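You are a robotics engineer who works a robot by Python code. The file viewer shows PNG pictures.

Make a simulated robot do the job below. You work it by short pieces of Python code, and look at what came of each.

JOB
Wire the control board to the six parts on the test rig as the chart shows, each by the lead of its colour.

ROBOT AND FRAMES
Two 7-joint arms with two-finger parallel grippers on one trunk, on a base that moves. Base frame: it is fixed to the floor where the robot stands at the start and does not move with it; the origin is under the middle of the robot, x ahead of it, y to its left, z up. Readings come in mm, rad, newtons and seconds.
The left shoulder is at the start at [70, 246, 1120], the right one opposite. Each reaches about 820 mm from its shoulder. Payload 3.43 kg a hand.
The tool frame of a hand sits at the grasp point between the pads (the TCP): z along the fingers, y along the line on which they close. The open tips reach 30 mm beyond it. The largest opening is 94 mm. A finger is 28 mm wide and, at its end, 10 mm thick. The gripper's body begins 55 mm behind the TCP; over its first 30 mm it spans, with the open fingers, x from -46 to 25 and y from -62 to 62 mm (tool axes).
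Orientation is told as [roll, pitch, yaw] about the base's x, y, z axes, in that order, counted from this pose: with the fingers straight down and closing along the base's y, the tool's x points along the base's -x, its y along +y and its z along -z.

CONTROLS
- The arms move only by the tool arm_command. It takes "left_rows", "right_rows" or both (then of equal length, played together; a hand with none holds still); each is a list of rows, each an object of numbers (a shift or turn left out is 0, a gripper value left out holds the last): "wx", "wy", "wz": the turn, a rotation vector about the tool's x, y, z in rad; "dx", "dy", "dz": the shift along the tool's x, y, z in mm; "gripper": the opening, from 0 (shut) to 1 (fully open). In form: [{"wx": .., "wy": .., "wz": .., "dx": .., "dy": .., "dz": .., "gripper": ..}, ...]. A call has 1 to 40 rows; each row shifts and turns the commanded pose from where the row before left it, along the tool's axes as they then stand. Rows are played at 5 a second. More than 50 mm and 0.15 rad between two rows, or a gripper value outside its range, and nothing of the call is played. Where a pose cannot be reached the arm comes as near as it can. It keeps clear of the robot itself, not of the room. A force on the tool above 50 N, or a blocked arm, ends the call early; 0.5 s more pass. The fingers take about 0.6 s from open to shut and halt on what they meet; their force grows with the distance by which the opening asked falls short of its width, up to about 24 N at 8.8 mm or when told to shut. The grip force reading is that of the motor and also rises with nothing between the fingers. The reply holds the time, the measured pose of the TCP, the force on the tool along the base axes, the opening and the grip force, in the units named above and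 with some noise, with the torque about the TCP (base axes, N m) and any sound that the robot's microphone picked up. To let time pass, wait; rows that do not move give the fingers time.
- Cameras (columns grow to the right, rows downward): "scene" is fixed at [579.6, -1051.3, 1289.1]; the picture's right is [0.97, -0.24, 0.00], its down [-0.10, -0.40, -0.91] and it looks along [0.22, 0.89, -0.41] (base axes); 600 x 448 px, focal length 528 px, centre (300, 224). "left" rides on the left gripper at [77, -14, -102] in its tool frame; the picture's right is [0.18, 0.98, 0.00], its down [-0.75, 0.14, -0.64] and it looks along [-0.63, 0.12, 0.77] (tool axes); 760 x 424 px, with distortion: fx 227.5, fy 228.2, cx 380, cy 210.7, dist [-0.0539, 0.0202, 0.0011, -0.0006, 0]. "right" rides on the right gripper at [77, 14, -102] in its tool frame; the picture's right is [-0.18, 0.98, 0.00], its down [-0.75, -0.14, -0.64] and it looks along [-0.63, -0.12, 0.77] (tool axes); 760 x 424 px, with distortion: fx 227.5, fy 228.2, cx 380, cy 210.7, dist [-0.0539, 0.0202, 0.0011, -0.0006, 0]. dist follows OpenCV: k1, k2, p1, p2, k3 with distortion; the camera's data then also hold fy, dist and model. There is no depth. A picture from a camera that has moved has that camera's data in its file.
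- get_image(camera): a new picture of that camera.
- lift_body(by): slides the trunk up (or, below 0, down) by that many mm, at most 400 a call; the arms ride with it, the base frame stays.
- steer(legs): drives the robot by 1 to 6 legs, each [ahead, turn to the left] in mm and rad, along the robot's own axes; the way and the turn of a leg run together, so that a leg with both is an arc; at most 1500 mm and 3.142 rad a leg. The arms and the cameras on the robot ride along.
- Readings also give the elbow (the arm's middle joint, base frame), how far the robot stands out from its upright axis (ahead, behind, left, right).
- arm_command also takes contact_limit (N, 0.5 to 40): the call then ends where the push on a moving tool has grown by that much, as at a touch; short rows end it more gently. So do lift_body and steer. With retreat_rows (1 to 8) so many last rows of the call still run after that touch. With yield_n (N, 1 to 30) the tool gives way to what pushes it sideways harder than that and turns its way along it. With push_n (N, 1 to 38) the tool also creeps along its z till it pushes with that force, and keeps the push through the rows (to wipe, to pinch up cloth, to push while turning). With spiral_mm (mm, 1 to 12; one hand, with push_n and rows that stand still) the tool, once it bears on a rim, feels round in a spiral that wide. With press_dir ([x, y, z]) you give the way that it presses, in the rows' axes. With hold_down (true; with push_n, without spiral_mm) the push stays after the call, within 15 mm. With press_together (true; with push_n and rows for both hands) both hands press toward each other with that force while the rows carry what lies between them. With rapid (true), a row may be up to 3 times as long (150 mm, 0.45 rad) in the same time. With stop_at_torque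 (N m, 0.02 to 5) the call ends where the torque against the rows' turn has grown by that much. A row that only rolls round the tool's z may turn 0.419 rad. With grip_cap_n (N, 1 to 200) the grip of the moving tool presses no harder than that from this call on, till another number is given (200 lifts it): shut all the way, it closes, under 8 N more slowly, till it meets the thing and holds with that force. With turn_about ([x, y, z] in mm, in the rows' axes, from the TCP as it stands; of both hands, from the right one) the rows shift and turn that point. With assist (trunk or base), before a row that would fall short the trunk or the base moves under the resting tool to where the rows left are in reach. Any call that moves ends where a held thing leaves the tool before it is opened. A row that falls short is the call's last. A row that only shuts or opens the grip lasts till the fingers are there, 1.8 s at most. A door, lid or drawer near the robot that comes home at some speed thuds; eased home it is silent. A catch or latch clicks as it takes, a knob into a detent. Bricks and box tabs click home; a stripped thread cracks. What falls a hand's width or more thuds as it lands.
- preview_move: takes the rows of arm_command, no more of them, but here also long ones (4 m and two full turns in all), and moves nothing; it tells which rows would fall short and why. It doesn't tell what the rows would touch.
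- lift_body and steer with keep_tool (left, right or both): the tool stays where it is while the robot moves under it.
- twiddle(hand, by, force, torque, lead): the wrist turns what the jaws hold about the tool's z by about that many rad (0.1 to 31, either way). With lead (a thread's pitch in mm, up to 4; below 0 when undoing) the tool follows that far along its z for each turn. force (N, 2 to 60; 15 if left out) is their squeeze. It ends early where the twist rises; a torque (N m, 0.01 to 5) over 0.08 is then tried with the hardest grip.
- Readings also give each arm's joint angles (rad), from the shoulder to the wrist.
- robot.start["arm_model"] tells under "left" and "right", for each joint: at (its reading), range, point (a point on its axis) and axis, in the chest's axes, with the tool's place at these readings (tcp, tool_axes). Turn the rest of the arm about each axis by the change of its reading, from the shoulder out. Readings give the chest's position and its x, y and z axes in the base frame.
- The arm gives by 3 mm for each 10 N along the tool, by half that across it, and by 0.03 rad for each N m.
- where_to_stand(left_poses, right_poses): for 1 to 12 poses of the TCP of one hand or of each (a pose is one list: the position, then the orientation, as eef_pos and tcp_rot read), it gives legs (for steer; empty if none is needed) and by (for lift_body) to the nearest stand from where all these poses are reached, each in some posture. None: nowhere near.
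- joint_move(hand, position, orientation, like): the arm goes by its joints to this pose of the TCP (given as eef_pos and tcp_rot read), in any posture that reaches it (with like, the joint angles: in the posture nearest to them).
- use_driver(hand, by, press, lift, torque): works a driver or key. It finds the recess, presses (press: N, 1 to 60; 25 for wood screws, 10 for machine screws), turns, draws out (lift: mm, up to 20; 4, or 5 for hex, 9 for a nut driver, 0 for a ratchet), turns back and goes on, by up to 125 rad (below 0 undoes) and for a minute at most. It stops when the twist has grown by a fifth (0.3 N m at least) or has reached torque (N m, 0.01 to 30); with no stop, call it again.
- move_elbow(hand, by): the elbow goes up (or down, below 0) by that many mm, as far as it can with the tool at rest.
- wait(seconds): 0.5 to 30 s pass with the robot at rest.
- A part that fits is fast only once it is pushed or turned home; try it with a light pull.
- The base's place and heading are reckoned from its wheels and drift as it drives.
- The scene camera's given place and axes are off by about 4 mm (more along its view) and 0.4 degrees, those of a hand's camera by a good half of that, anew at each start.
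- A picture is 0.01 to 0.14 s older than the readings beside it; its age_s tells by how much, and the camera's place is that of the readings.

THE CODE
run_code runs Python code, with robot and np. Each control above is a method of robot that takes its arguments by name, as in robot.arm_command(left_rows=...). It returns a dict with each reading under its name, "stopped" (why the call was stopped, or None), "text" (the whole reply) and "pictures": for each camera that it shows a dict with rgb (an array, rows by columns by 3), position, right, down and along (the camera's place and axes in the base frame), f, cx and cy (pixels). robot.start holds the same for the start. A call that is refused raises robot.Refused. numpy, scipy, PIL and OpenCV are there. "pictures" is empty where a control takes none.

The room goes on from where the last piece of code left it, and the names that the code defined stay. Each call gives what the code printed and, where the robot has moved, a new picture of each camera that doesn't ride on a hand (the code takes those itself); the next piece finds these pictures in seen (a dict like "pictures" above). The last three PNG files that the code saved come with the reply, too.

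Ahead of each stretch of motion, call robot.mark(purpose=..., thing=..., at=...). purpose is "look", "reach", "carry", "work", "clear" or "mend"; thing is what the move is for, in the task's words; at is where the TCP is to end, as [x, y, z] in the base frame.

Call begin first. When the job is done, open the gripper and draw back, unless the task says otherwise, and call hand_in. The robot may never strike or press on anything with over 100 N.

Request:
begin()

```text
The code runs in /workdir/runs/start0.
time_s: 0.0
left_eef_pos: [556.0, 110.0, 1091.4]
left_tcp_rot: [0.0, 0.0, 0.001]
left_wrist_force: [0.3, -0.1, 0.5]
left_torque: [0.03, -0.03, 0.01]
left_finger_gap: 94.1
left_finger_force: 0.1
left_joint angles: [2.578, -0.037, 0.36, 1.321, 0.278, -1.524, 0.819]
left_elbow: [248.7, 223.7, 1348.0]
right_eef_pos: [388.8, -275.9, 1180.2]
right_tcp_rot: [0.0, -0.002, 0.003]
right_wrist_force: [0.5, 0.2, -0.9]
right_torque: [-0.01, 0.0, -0.02]
right_finger_gap: 93.9
right_finger_force: 0.0
right_joint angles: [2.941, 0.96, 0.733, 1.927, -0.08, -2.161, 1.466]
right_elbow: [133.8, -471.5, 1295.3]
trunk travel left (down, up): [-700.0, 140.0]
robot x, y, heading: [1.1, 1.0, 0.001]
stands out: [616.0, 272.0, 309.0, 552.0]
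chest position: [0.8, 0.8, 1120.8]
chest axes: [[1.0, 0.0, -0.0001], [0.0, 1.0, 0.0001], [0.0001, -0.0001, 1.0]]
at 0 s; pictures: scene
```

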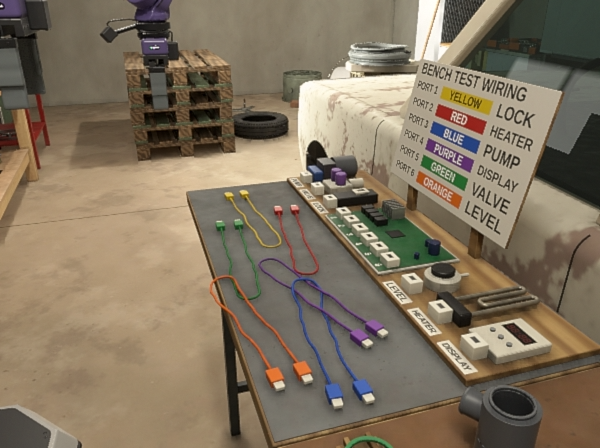

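```python
from PIL import Image
import cv2, json
print({k:(v if k not in('pictures','arm_model','text') else '..') for k,v in robot.start.items()})
print(robot.start['arm_model'])
def grab(cam):
    r=robot.get_image(camera=cam)
    return r['pictures'][cam]
P={}
for c in ['scene','left','right']:
    P[c]=grab(c)
    print(c,{k:v for k,v in P[c].items() if k!='rgb'})
    im=Image.fromarray(P[c]['rgb'])
    im.resize((im.width*2,im.height*2),Image.LANCZOS).save(f'{c}.png')
```

```text
{'stopped': None, 'text': '..', 'time_s': 0.0, 'left_eef_pos': [556.0, 110.0, 1091.4], 'left_tcp_rot': [0.0, 0.0, 0.001], 'left_wrist_force': [0.3, -0.1, 0.5], 'left_torque': [0.03, -0.03, 0.01], 'left_finger_gap': 94.1, 'left_finger_force': 0.1, 'left_joint angles': [2.578, -0.037, 0.36, 1.321, 0.278, -1.524, 0.819], 'left_elbow': [248.7, 223.7, 1348.0], 'right_eef_pos': [388.8, -275.9, 1180.2], 'right_tcp_rot': [0.0, -0.002, 0.003], 'right_wrist_force': [0.5, 0.2, -0.9], 'right_torque': [-0.01, 0.0, -0.02], 'right_finger_gap': 93.9, 'right_finger_force': 0.0, 'right_joint angles': [2.941, 0.96, 0.733, 1.927, -0.08, -2.161, 1.466], 'right_elbow': [133.8, -471.5, 1295.3], 'trunk travel left (down, up)': [-700.0, 140.0], 'robot x, y, heading': [1.1, 1.0, 0.001], 'stands out': [616.0, 272.0, 309.0, 552.0], 'chest position': [0.8, 0.8, 1120.8], 'chest axes': [[1.0, 0.0, -0.0001], [0.0, 1.0, 0.0001], [0.0001, -0.0001, 1.0]], 'pictures': '..', 'arm_model': '..'}
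{'left': {'at': [2.57837, -0.03595, 0.35884, 1.32087, 0.27821, -1.52297, 0.81786], 'range': [[-1.15192, 2.96706], [-0.40143, 2.56563], [-2.56563, 2.56563], [0.03491, 2.51327], [-2.86234, 2.86234], [-2.86234, 2.86234], [-3.00197, 3.00197]], 'point': [[69.9, 177.2, 0.1], [69.9, 246.4, 0.1], [116.2, 243.3, 73.5], [247.6, 225.6, 229.6], [352.7, 189.8, 227.1], [555.7, 110.4, 162.1], [555.7, 110.4, 107.1]], 'axis': [[0.0, -1.0, 0.0001], [-0.8456, 0.0001, 0.5338], [-0.5334, 0.0359, -0.8451], [0.315, 0.9357, -0.159], [-0.8925, 0.349, 0.2856], [-0.6319, -0.5922, 0.5], [-0.0003, 0.0001, 1.0]], 'slides': [False, False, False, False, False, False, False], 'tcp': [555.7, 110.4, -27.9], 'tool_axes': [[-1.0, -0.0001, -0.0003], [-0.0001, 1.0, -0.0001], [0.0003, -0.0001, -1.0]]}, 'right': {'at': [2.94123, 0.95923, 0.73339, 1.92737, -0.08063, -2.16054, 1.46608], 'range': [[-1.15192, 2.96706], [-0.40143, 2.56563], [-2.56563, 2.56563], [0.03491, 2.51327], [-2.86234, 2.86234], [-2.86234, 2.86234], [-3.00197, 3.00197]], 'point': [[69.9, -176.9, 0.1], [69.9, -246.2, 0.1], [79.8, -317.3, 49.0], [127.7, -471.8, 174.6], [219.3, -421.4, 212.3], [388.6, -274.5, 250.6], [388.7, -274.5, 195.6]], 'axis': [[0.0, -1.0, 0.0001], [0.98, 0.0, -0.1989], [0.1142, -0.8187, 0.5628], [-0.535, 0.4266, 0.7292], [0.7446, 0.6459, 0.1684], [0.862, -0.0893, -0.4989], [0.0015, 0.0006, -1.0]], 'slides': [False, False, False, False, False, False, False], 'tcp': [388.9, -274.4, 60.6], 'tool_axes': [[-1.0, -0.0011, -0.0015], [-0.0011, 1.0, 0.0006], [0.0015, 0.0006, -1.0]]}}
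scene {'position': array([  579.6, -1051.3,  1289.1]), 'right': array([ 0.9715, -0.237 ,  0.    ]), 'down': array([-0.0973, -0.3988, -0.9119]), 'along': array([ 0.2161,  0.8859, -0.4105]), 'f': 527.5, 'cx': 300.0, 'cy': 224.0, 'age_s': 0.021}
left {'position': array([ 477.9,   95.2, 1193.3]), 'right': array([-1.847e-01,  9.828e-01,  8.000e-04]), 'down': array([0.7537, 0.1412, 0.6419]), 'along': array([ 0.6307,  0.1191, -0.7668]), 'f': 227.5, 'cx': 380.0, 'cy': 210.7, 'fy': 228.2, 'dist': array([-0.0539,  0.0202,  0.0011, -0.0006,  0.    ]), 'model': 'radial', 'age_s': 0.028}
right {'position': array([ 310.7, -259.8, 1280.9]), 'right': array([1.826e-01, 9.832e-01, 4.000e-04]), 'down': array([ 0.7525, -0.1402,  0.6434]), 'along': array([ 0.6327, -0.1172, -0.7655]), 'f': 227.5, 'cx': 380.0, 'cy': 210.7, 'fy': 228.2, 'dist': array([-0.0539,  0.0202,  0.0011, -0.0006,  0.    ]), 'model': 'radial', 'age_s': 0.042}
at 0 s; pictures: scene.png, left.png, right.png
```

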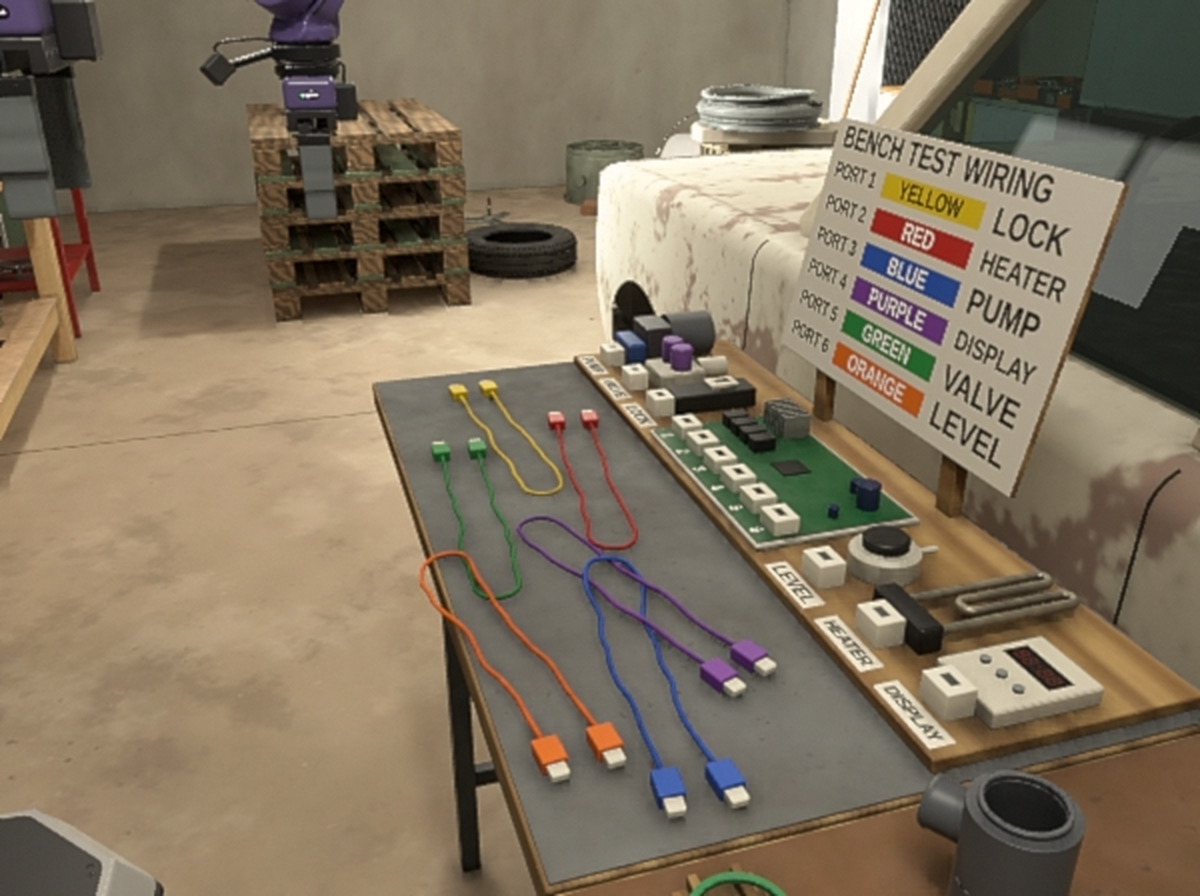

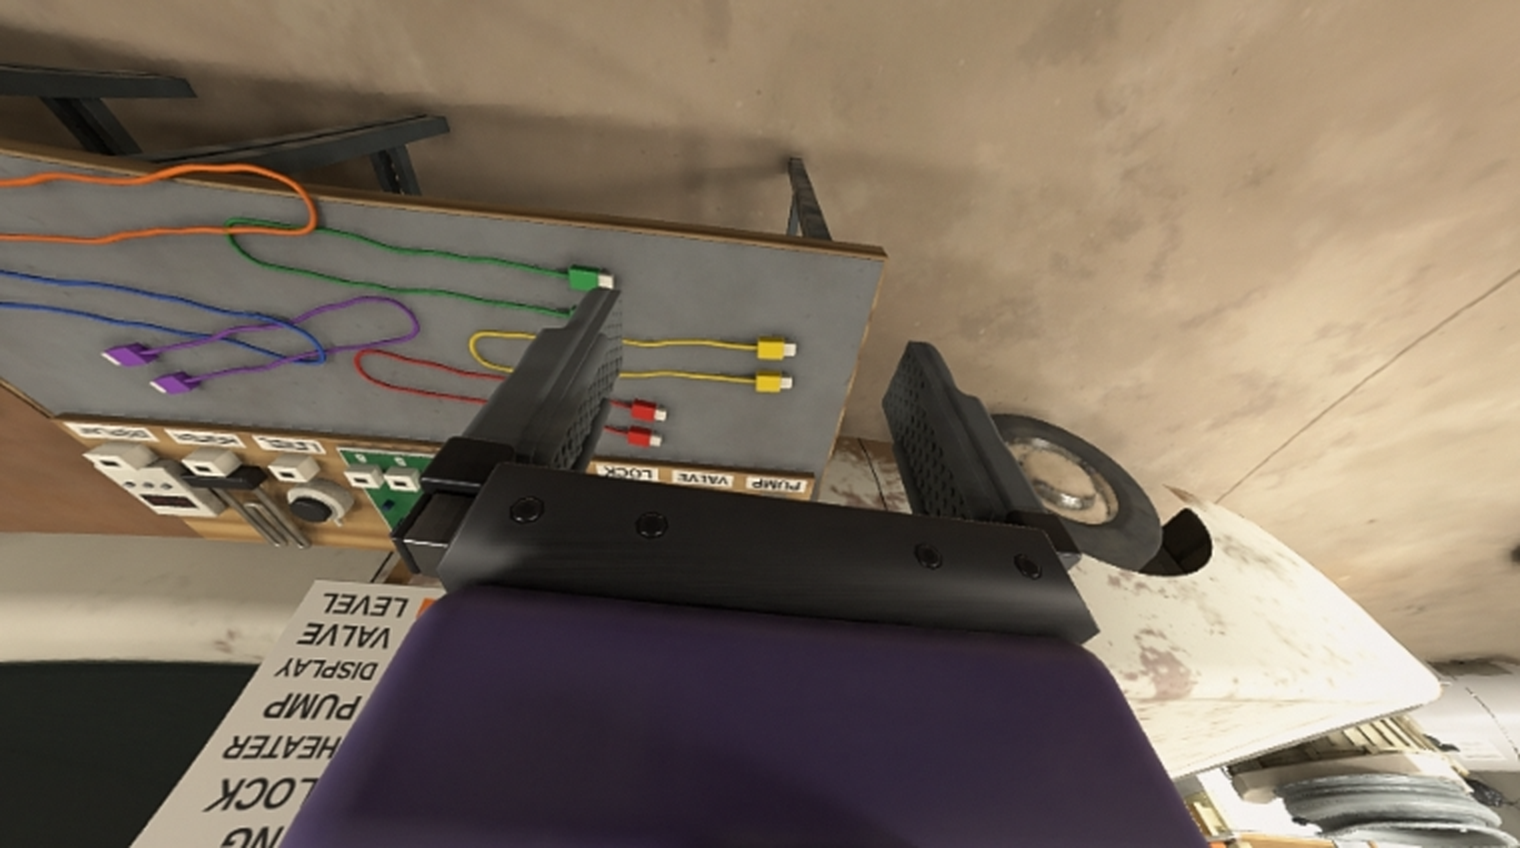

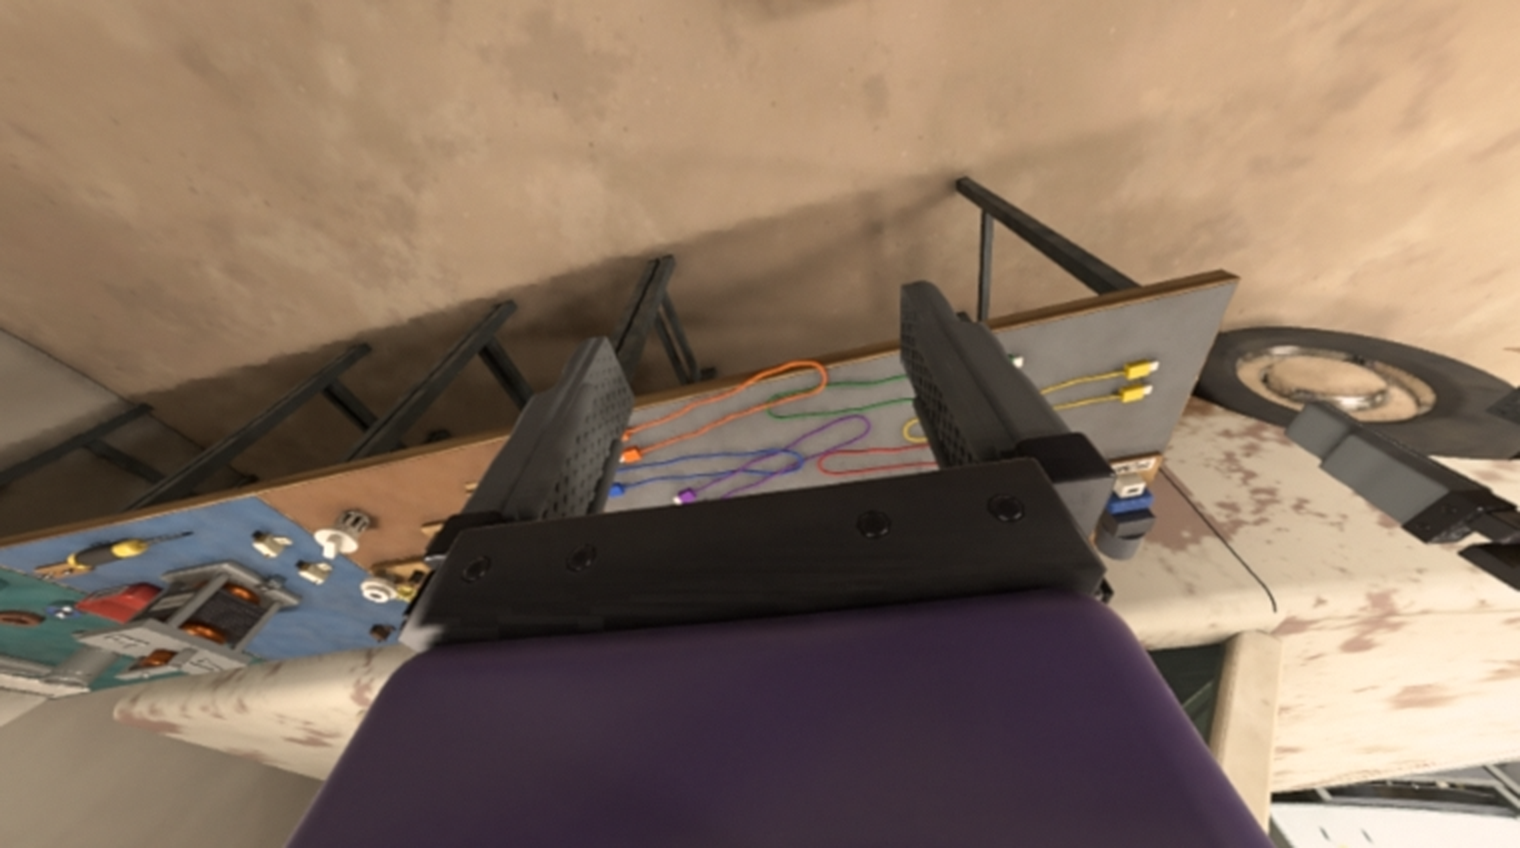

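```python
def grabavg(cam,n=6):
    ps=[grab(cam) for i in range(n)]
    p=dict(ps[-1]); p['rgb']=np.mean([q['rgb'].astype(float) for q in ps],0).round().astype(np.uint8)
    for k in ['position','right','down','along']:
        p[k]=np.mean([q[k] for q in ps],0)
    return p
def crop(p,box,s,name,grid=None):
    rgb=p['rgb'] if isinstance(p,dict) else p
    x0,y0,x1,y1=box
    a=cv2.resize(rgb[y0:y1,x0:x1],None,fx=s,fy=s,interpolation=cv2.INTER_CUBIC).copy()
    if grid:
        for x in range((x0//grid+1)*grid,x1,grid):
            X=int((x-x0+.5)*s); cv2.line(a,(X,0),(X,8),(255,255,0),1); cv2.putText(a,str(x),(X-12,20),0,.4,(255,255,0),1)
        for y in range((y0//grid+1)*grid,y1,grid):
            Y=int((y-y0+.5)*s); cv2.line(a,(0,Y),(8,Y),(255,255,0),1); cv2.putText(a,str(y),(10,Y+4),0,.4,(255,255,0),1)
    Image.fromarray(a).save(name); return a
P0={c:grabavg(c) for c in ['scene','left','right']}
crop(P0['scene'],(280,150,460,290),8,'a.png',10)
crop(P0['scene'],(370,240,570,400),7,'b.png',10)
crop(P0['scene'],(240,300,410,420),8,'c.png',10)
```

```text
at 0 s; pictures: a.png, b.png, c.png
```

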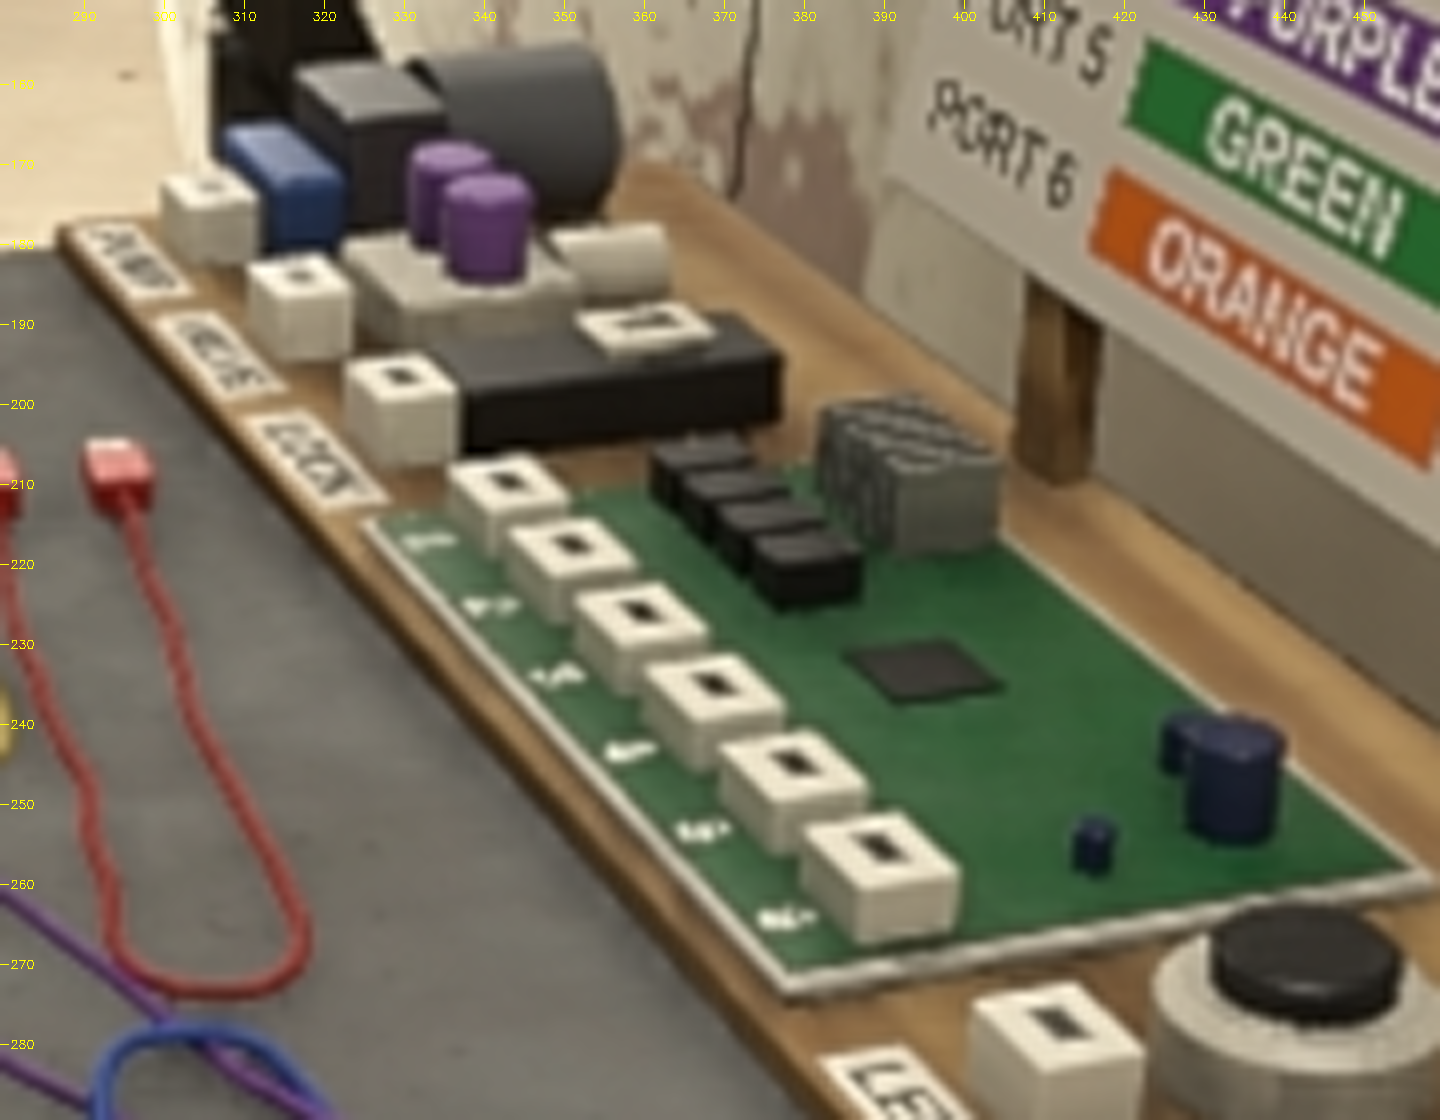

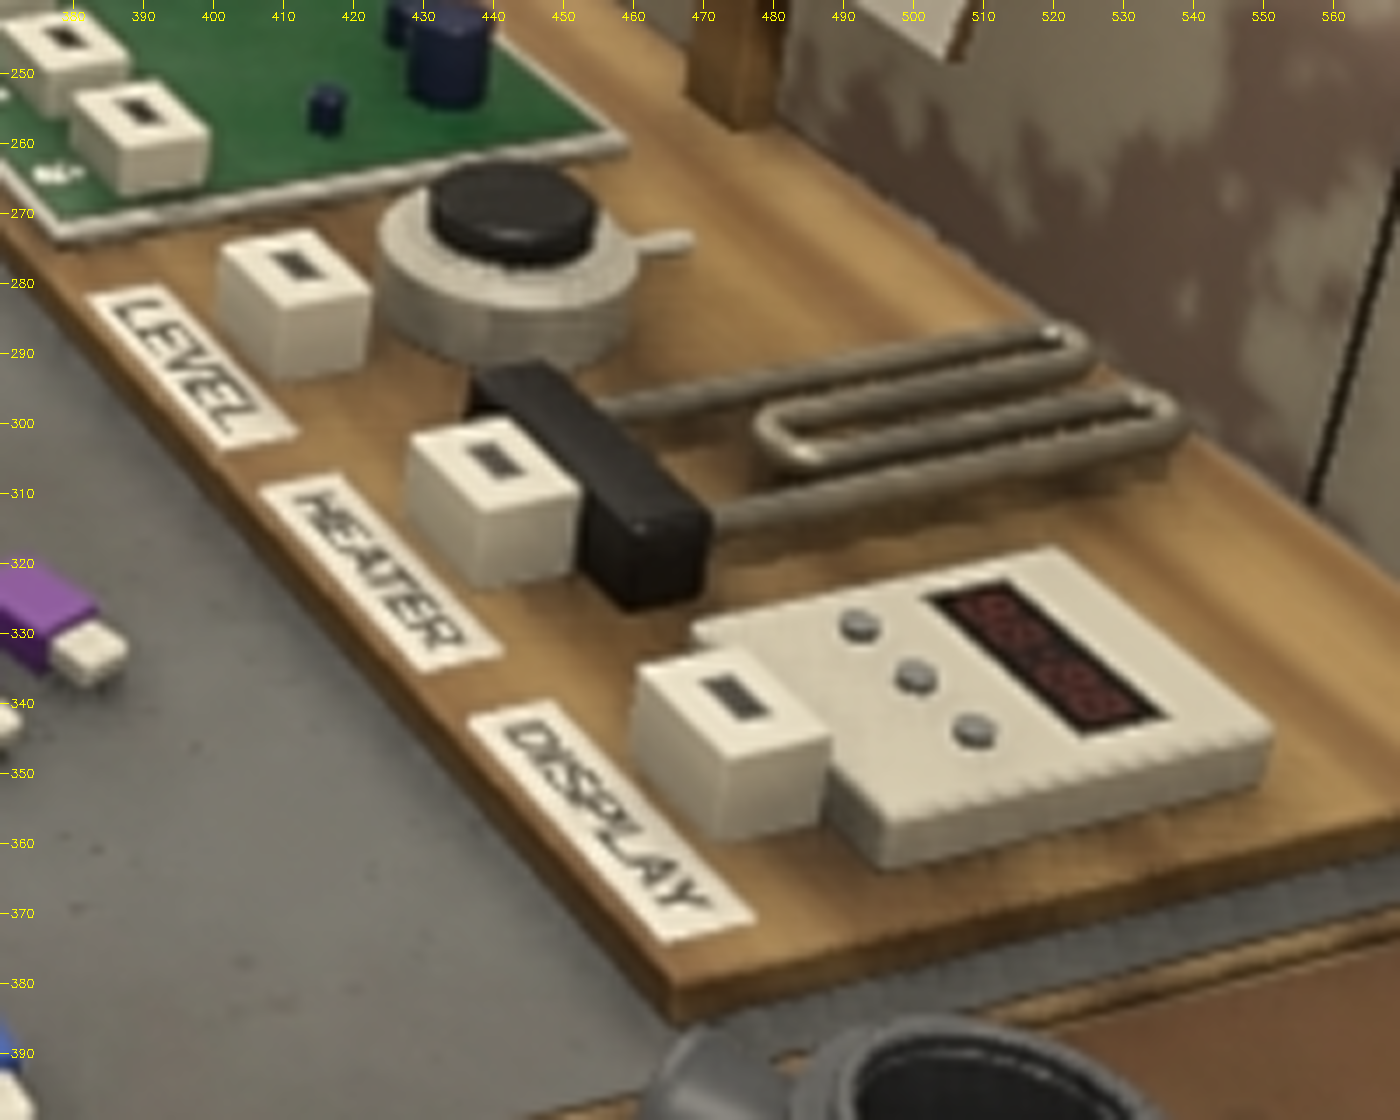

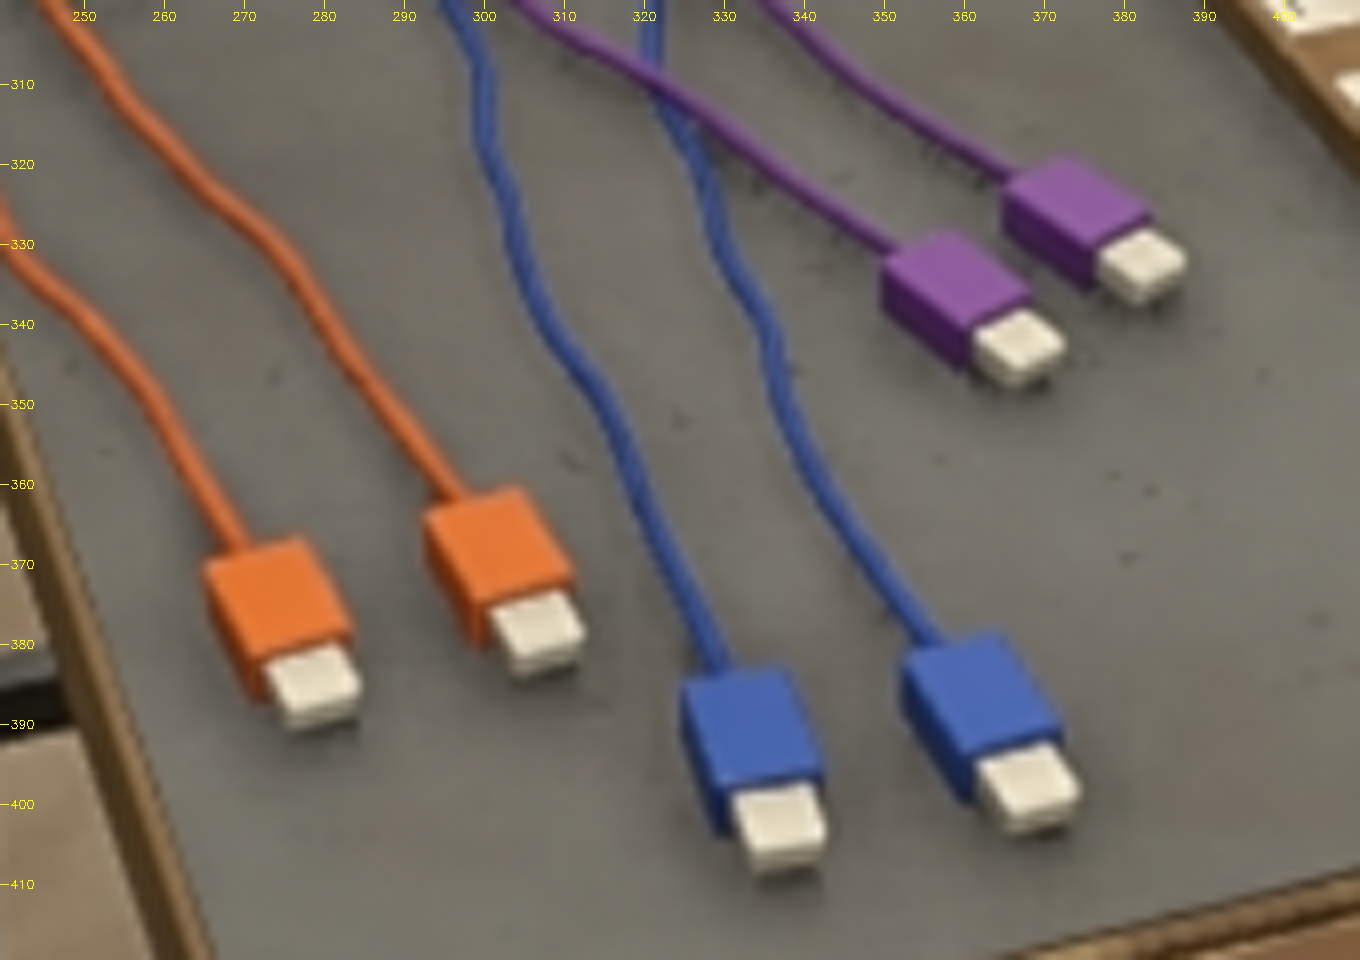

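```python
crop(P0['left'],(0,60,230,290),6,'a.png',10)
crop(P0['left'],(220,110,460,270),6,'b.png',10)
crop(P0['scene'],(180,170,340,320),8,'c.png',10)
```

```text
at 0 s; pictures: a.png, b.png, c.png
```

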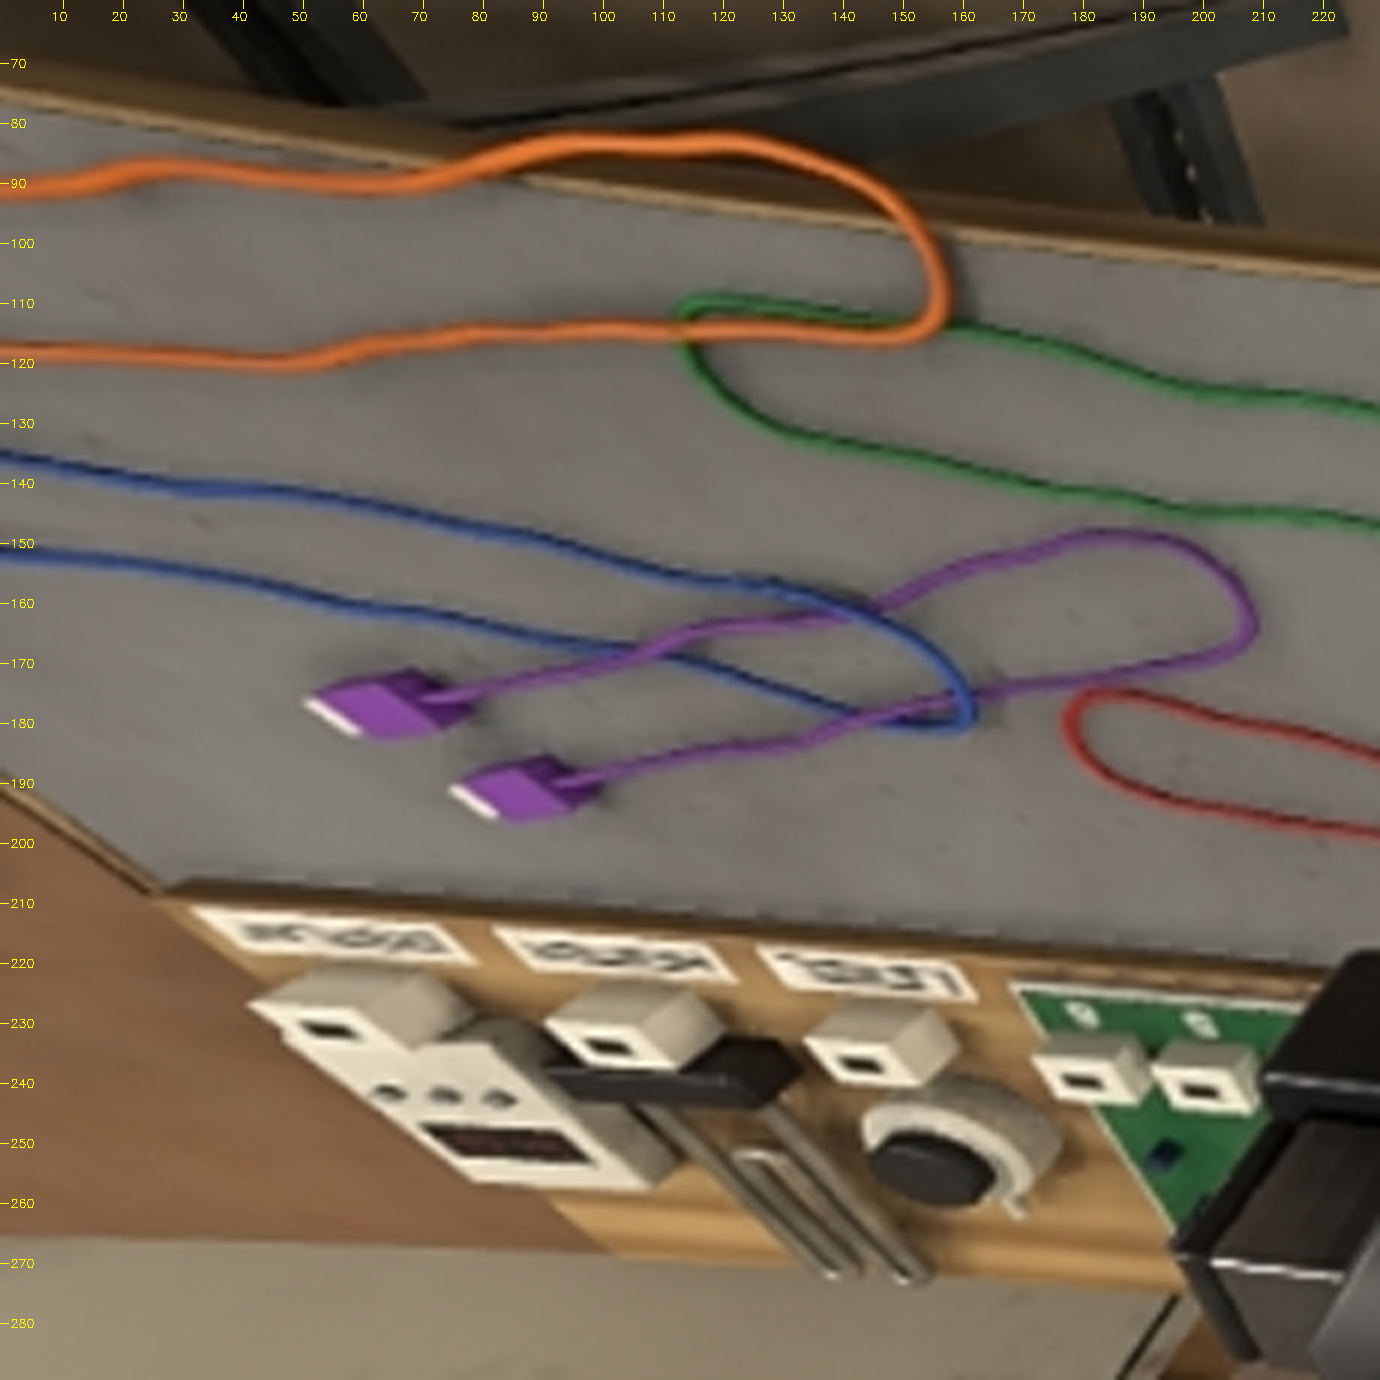

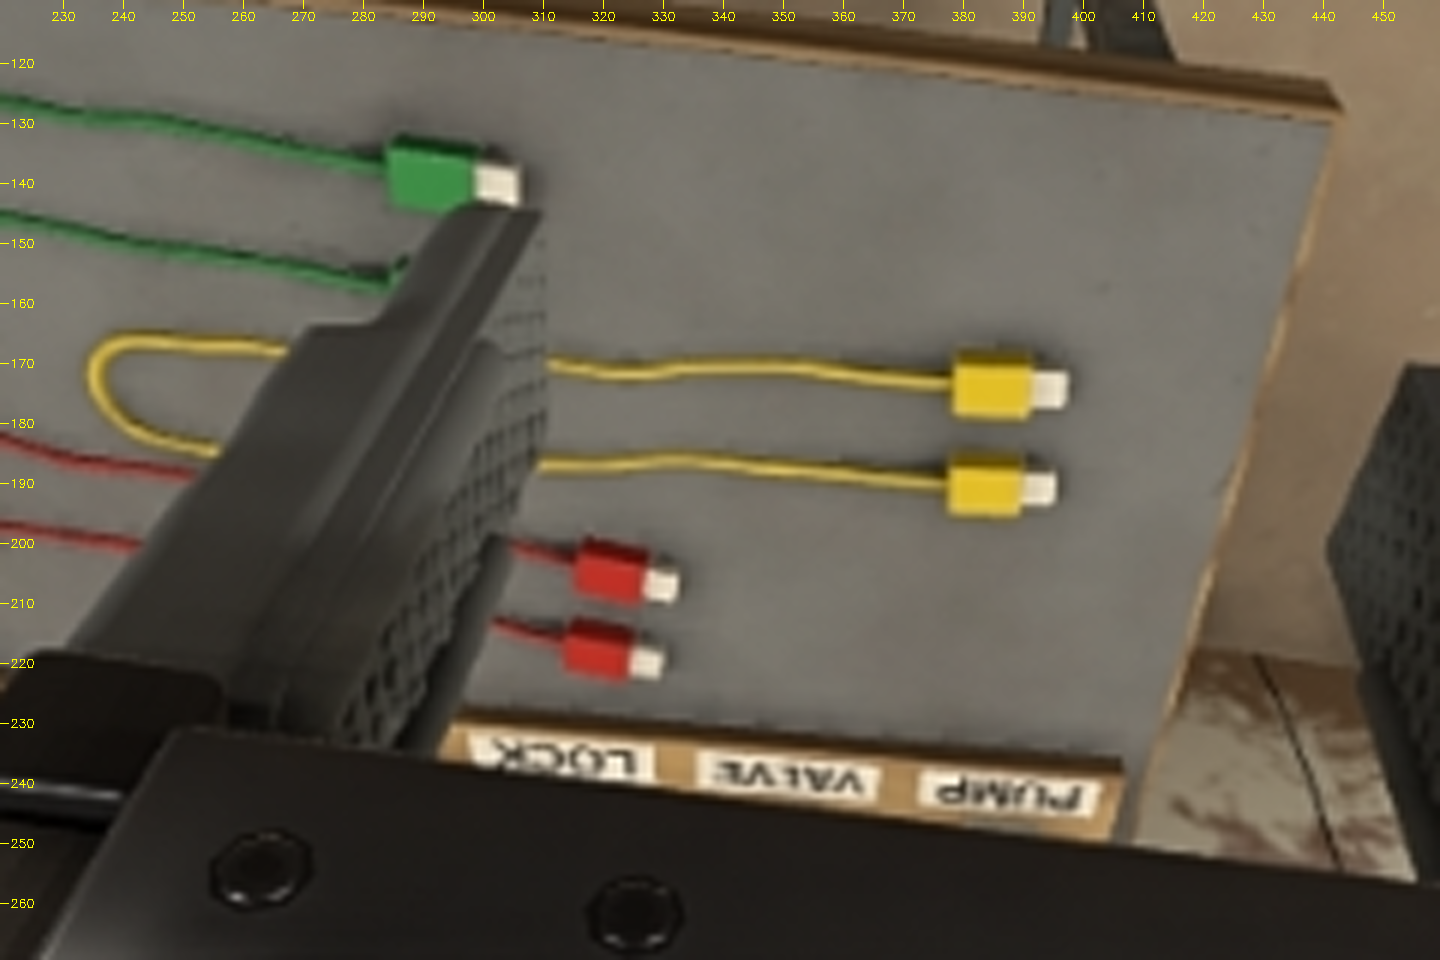

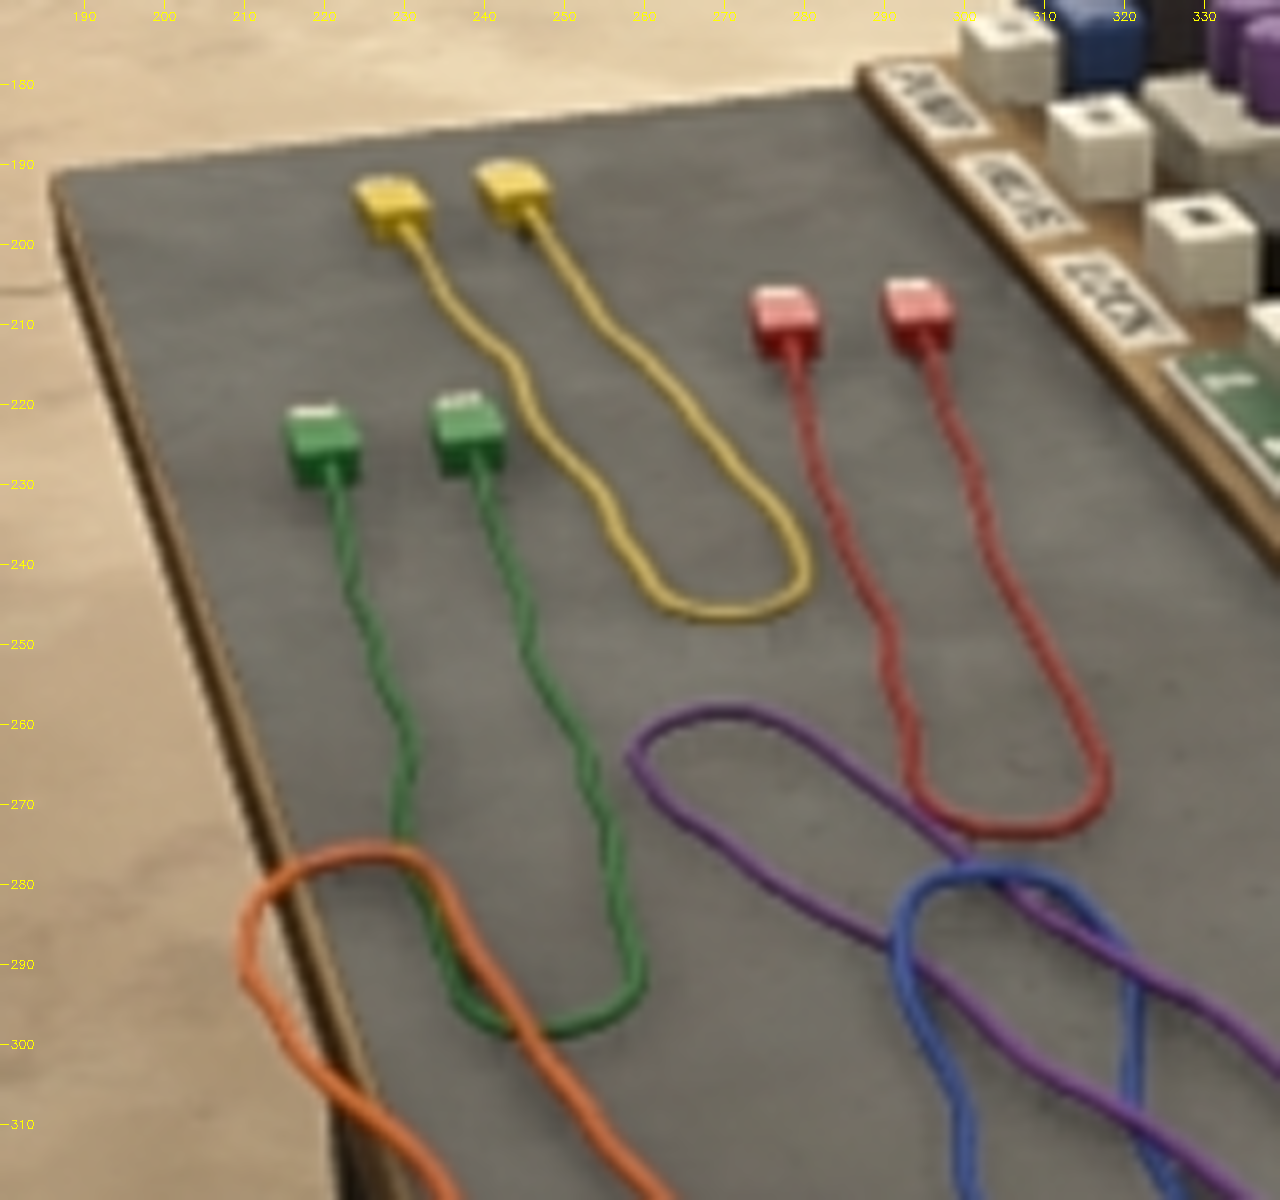

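```python
from scipy.spatial.transform import Rotation as Rot
from scipy.optimize import least_squares
np.set_printoptions(precision=2,suppress=True,linewidth=160)
def camR(p):
    M=np.array([p['right'],p['down'],p['along']],float).T
    u,s,vt=np.linalg.svd(M); return u@vt
def Kof(p): return np.array([[p['f'],0,p['cx']-.5],[0,p.get('fy',p['f']),p['cy']-.5],[0,0,1.]])
def ray(p,uv):
    d=p.get('dist',np.zeros(5))
    n=cv2.undistortPointsIter(np.array([[uv]],float),Kof(p),np.array(d,float),None,None,(3,50,1e-9))[0,0]
    v=camR(p)@np.array([n[0],n[1],1]); return np.array(p['position'],float),v/np.linalg.norm(v)
def proj(p,X):
    X=np.atleast_2d(np.array(X,float)); Xc=(X-p['position'])@camR(p)
    x=Xc[:,0]/Xc[:,2]; y=Xc[:,1]/Xc[:,2]
    k1,k2,p1,p2,k3=p.get('dist',np.zeros(5)); r2=x*x+y*y; f=1+k1*r2+k2*r2*r2+k3*r2**3
    xd=x*f+2*p1*x*y+p2*(r2+2*x*x); yd=y*f+p1*(r2+2*y*y)+2*p2*x*y
    K=Kof(p); return np.c_[K[0,0]*xd+K[0,2],K[1,1]*yd+K[1,2]]
def tri(obs):
    A=np.zeros((3,3));b=np.zeros(3);R=[]
    for p,uv in obs:
        o,d=ray(p,uv);M=np.eye(3)-np.outer(d,d);A+=M;b+=M@o;R.append((M,o))
    X=np.linalg.solve(A,b);return X,[np.linalg.norm(M@(X-o)) for M,o in R]
def onz(p,uv,z):
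    o,d=ray(p,uv); return o+d*(z-o[2])/d[2]
S,L=P0['scene'],P0['left']
pairs={'p6':((389.6,255.5),(179.8,239.8)),'p5':((379.1,245.0),(199.7,241.3)),'level':((411.9,277.3),(142.8,236.8)),'heater':((440.2,305.4),(101,233.8)),'display':((474.5,339.2),(54.7,231)),
'tabcorner':((185.8,191.2),(443,128.7)),'y1':((228.3,194),(384.6,174.8)),'y2':((243.2,192),(383.3,191.5)),'g1':((219.5,223.5),(291,139.5)),'r1':((277.3,208.5),(320.6,205.8)),'r2':((293.8,207.6),(318.6,218.8)),
'pu1':((359.2,333.7),(63.5,177.5)),'pu2':((374.2,324),(86,191.8)),'rigcorner':((465.5,380.2),(26,209)),'rigc2':((286.6,177.8),(406.5,238.3))}
for k,(a,b) in pairs.items():
    X,e=tri([(S,a),(L,b)]);print(k,X,np.array(e))
```

```text
p6 [ 930.76 -282.21  851.38] [1.83 1.83]
p5 [ 928.13 -238.3   851.01] [2.03 2.03]
level [ 936.35 -362.78  851.25] [2.03 2.03]
heater [ 942.62 -449.23  850.66] [1.87 1.87]
display [ 949.01 -535.56  850.2 ] [1.79 1.79]
tabcorner [594.84 225.71 817.4 ] [1.68 1.68]
y1 [693.21 145.46 830.51] [1.76 1.76]
y2 [730.3  150.41 830.53] [1.57 1.57]
g1 [654.85 -21.95 829.96] [1.7 1.7]
r1 [790.43  30.37 829.31] [1.87 1.87]
r2 [827.95  26.8  829.17] [1.89 1.89]
pu1 [ 811.92 -457.27  827.37] [2.33 2.33]
pu2 [ 841.97 -439.93  827.56] [2.12 2.12]
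rigcorner [ 913.55 -581.07  825.95] [0.91 0.91]
rigc2 [855.53 231.14 827.68] [3.18 3.18]
at 0 s; pictures: none, as the robot has not moved
```

```python
def ortho(p,xr,yr,z,s=1.5,name=None,grid=50):
    # image: up = +x, left = +y
    xs=np.arange(xr[1],xr[0],-1/s); ys=np.arange(yr[1],yr[0],-1/s)
    X,Y=np.meshgrid(xs,ys,indexing='ij')
    uv=proj(p,np.c_[X.ravel(),Y.ravel(),np.full(X.size,z)]).reshape(X.shape+(2,)).astype(np.float32)
    a=cv2.remap(p['rgb'],uv[...,0],uv[...,1],cv2.INTER_CUBIC).copy()
    if grid:
        for x in range(int(np.ceil(xr[0]/grid)*grid),int(xr[1]),grid):
            r=int((xr[1]-x)*s); cv2.line(a,(0,r),(10,r),(255,255,0),1); cv2.putText(a,str(x),(12,r+4),0,.4,(255,255,0),1)
            for y in range(int(np.ceil(yr[0]/grid)*grid),int(yr[1]),grid):
                cv2.circle(a,(int((yr[1]-y)*s),r),1,(255,255,0),-1)
        for y in range(int(np.ceil(yr[0]/grid)*grid),int(yr[1]),grid):
            c=int((yr[1]-y)*s); cv2.line(a,(c,0),(c,10),(255,255,0),1); cv2.putText(a,str(y),(c-14,22),0,.4,(255,255,0),1)
    if name: Image.fromarray(a).save(name)
    return a
ortho(S,(550,1150),(-700,300),822,1.5,'a.png')
ortho(L,(550,1150),(-700,300),822,1.5,'b.png')
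sock={'pump':(305.3,172.5),'valve':(316.5,183.6),'lock':(329.3,196.1),'p1':(343.3,209.7),'p2':(351.3,217.7),'p3':(359.8,226),'p4':(368.9,235.1),'p5':(379.1,245.0),'p6':(389.6,255.5),'level':(411.9,277.3),'heater':(440.2,305.4),'display':(474.5,339.2)}
for k,v in sock.items(): print(k,onz(S,v,851))
for k,v in {'o1':(274.3,373),'o2':(302,366.5),'b1':(333.3,390.5),'b2':(362.3,385.5),'g2':(237.7,222)}.items(): print(k,onz(S,v,828.5))
# chart corners
for k,v in {'postL':(411.5,209.5),'postR':(475,257.5)}.items(): print(k,onz(S,v,827))
```

```text
pump [900.63 201.64 851.  ]
valve [906.43 114.02 851.  ]
lock [912.64  26.34 851.  ]
p1 [918.76 -57.97 851.  ]
p2 [ 921.55 -102.82  851.  ]
p3 [ 924.64 -146.29  851.  ]
p4 [ 927.38 -190.51  851.  ]
p5 [ 930.68 -235.23  851.  ]
p6 [ 933.37 -278.93  851.  ]
level [ 939.13 -359.8   851.  ]
heater [ 944.74 -447.59  851.  ]
display [ 950.65 -534.77  851.  ]
o1 [ 677.46 -511.33  828.5 ]
o2 [ 715.7  -507.38  828.5 ]
b1 [ 742.68 -560.87  828.5 ]
b2 [ 780.97 -560.91  828.5 ]
g2 [695.42 -18.31 828.5 ]
postL [1087.96  -39.09  827.  ]
postR [1104.52 -281.9   827.  ]
at 0 s; pictures: a.png, b.png
```

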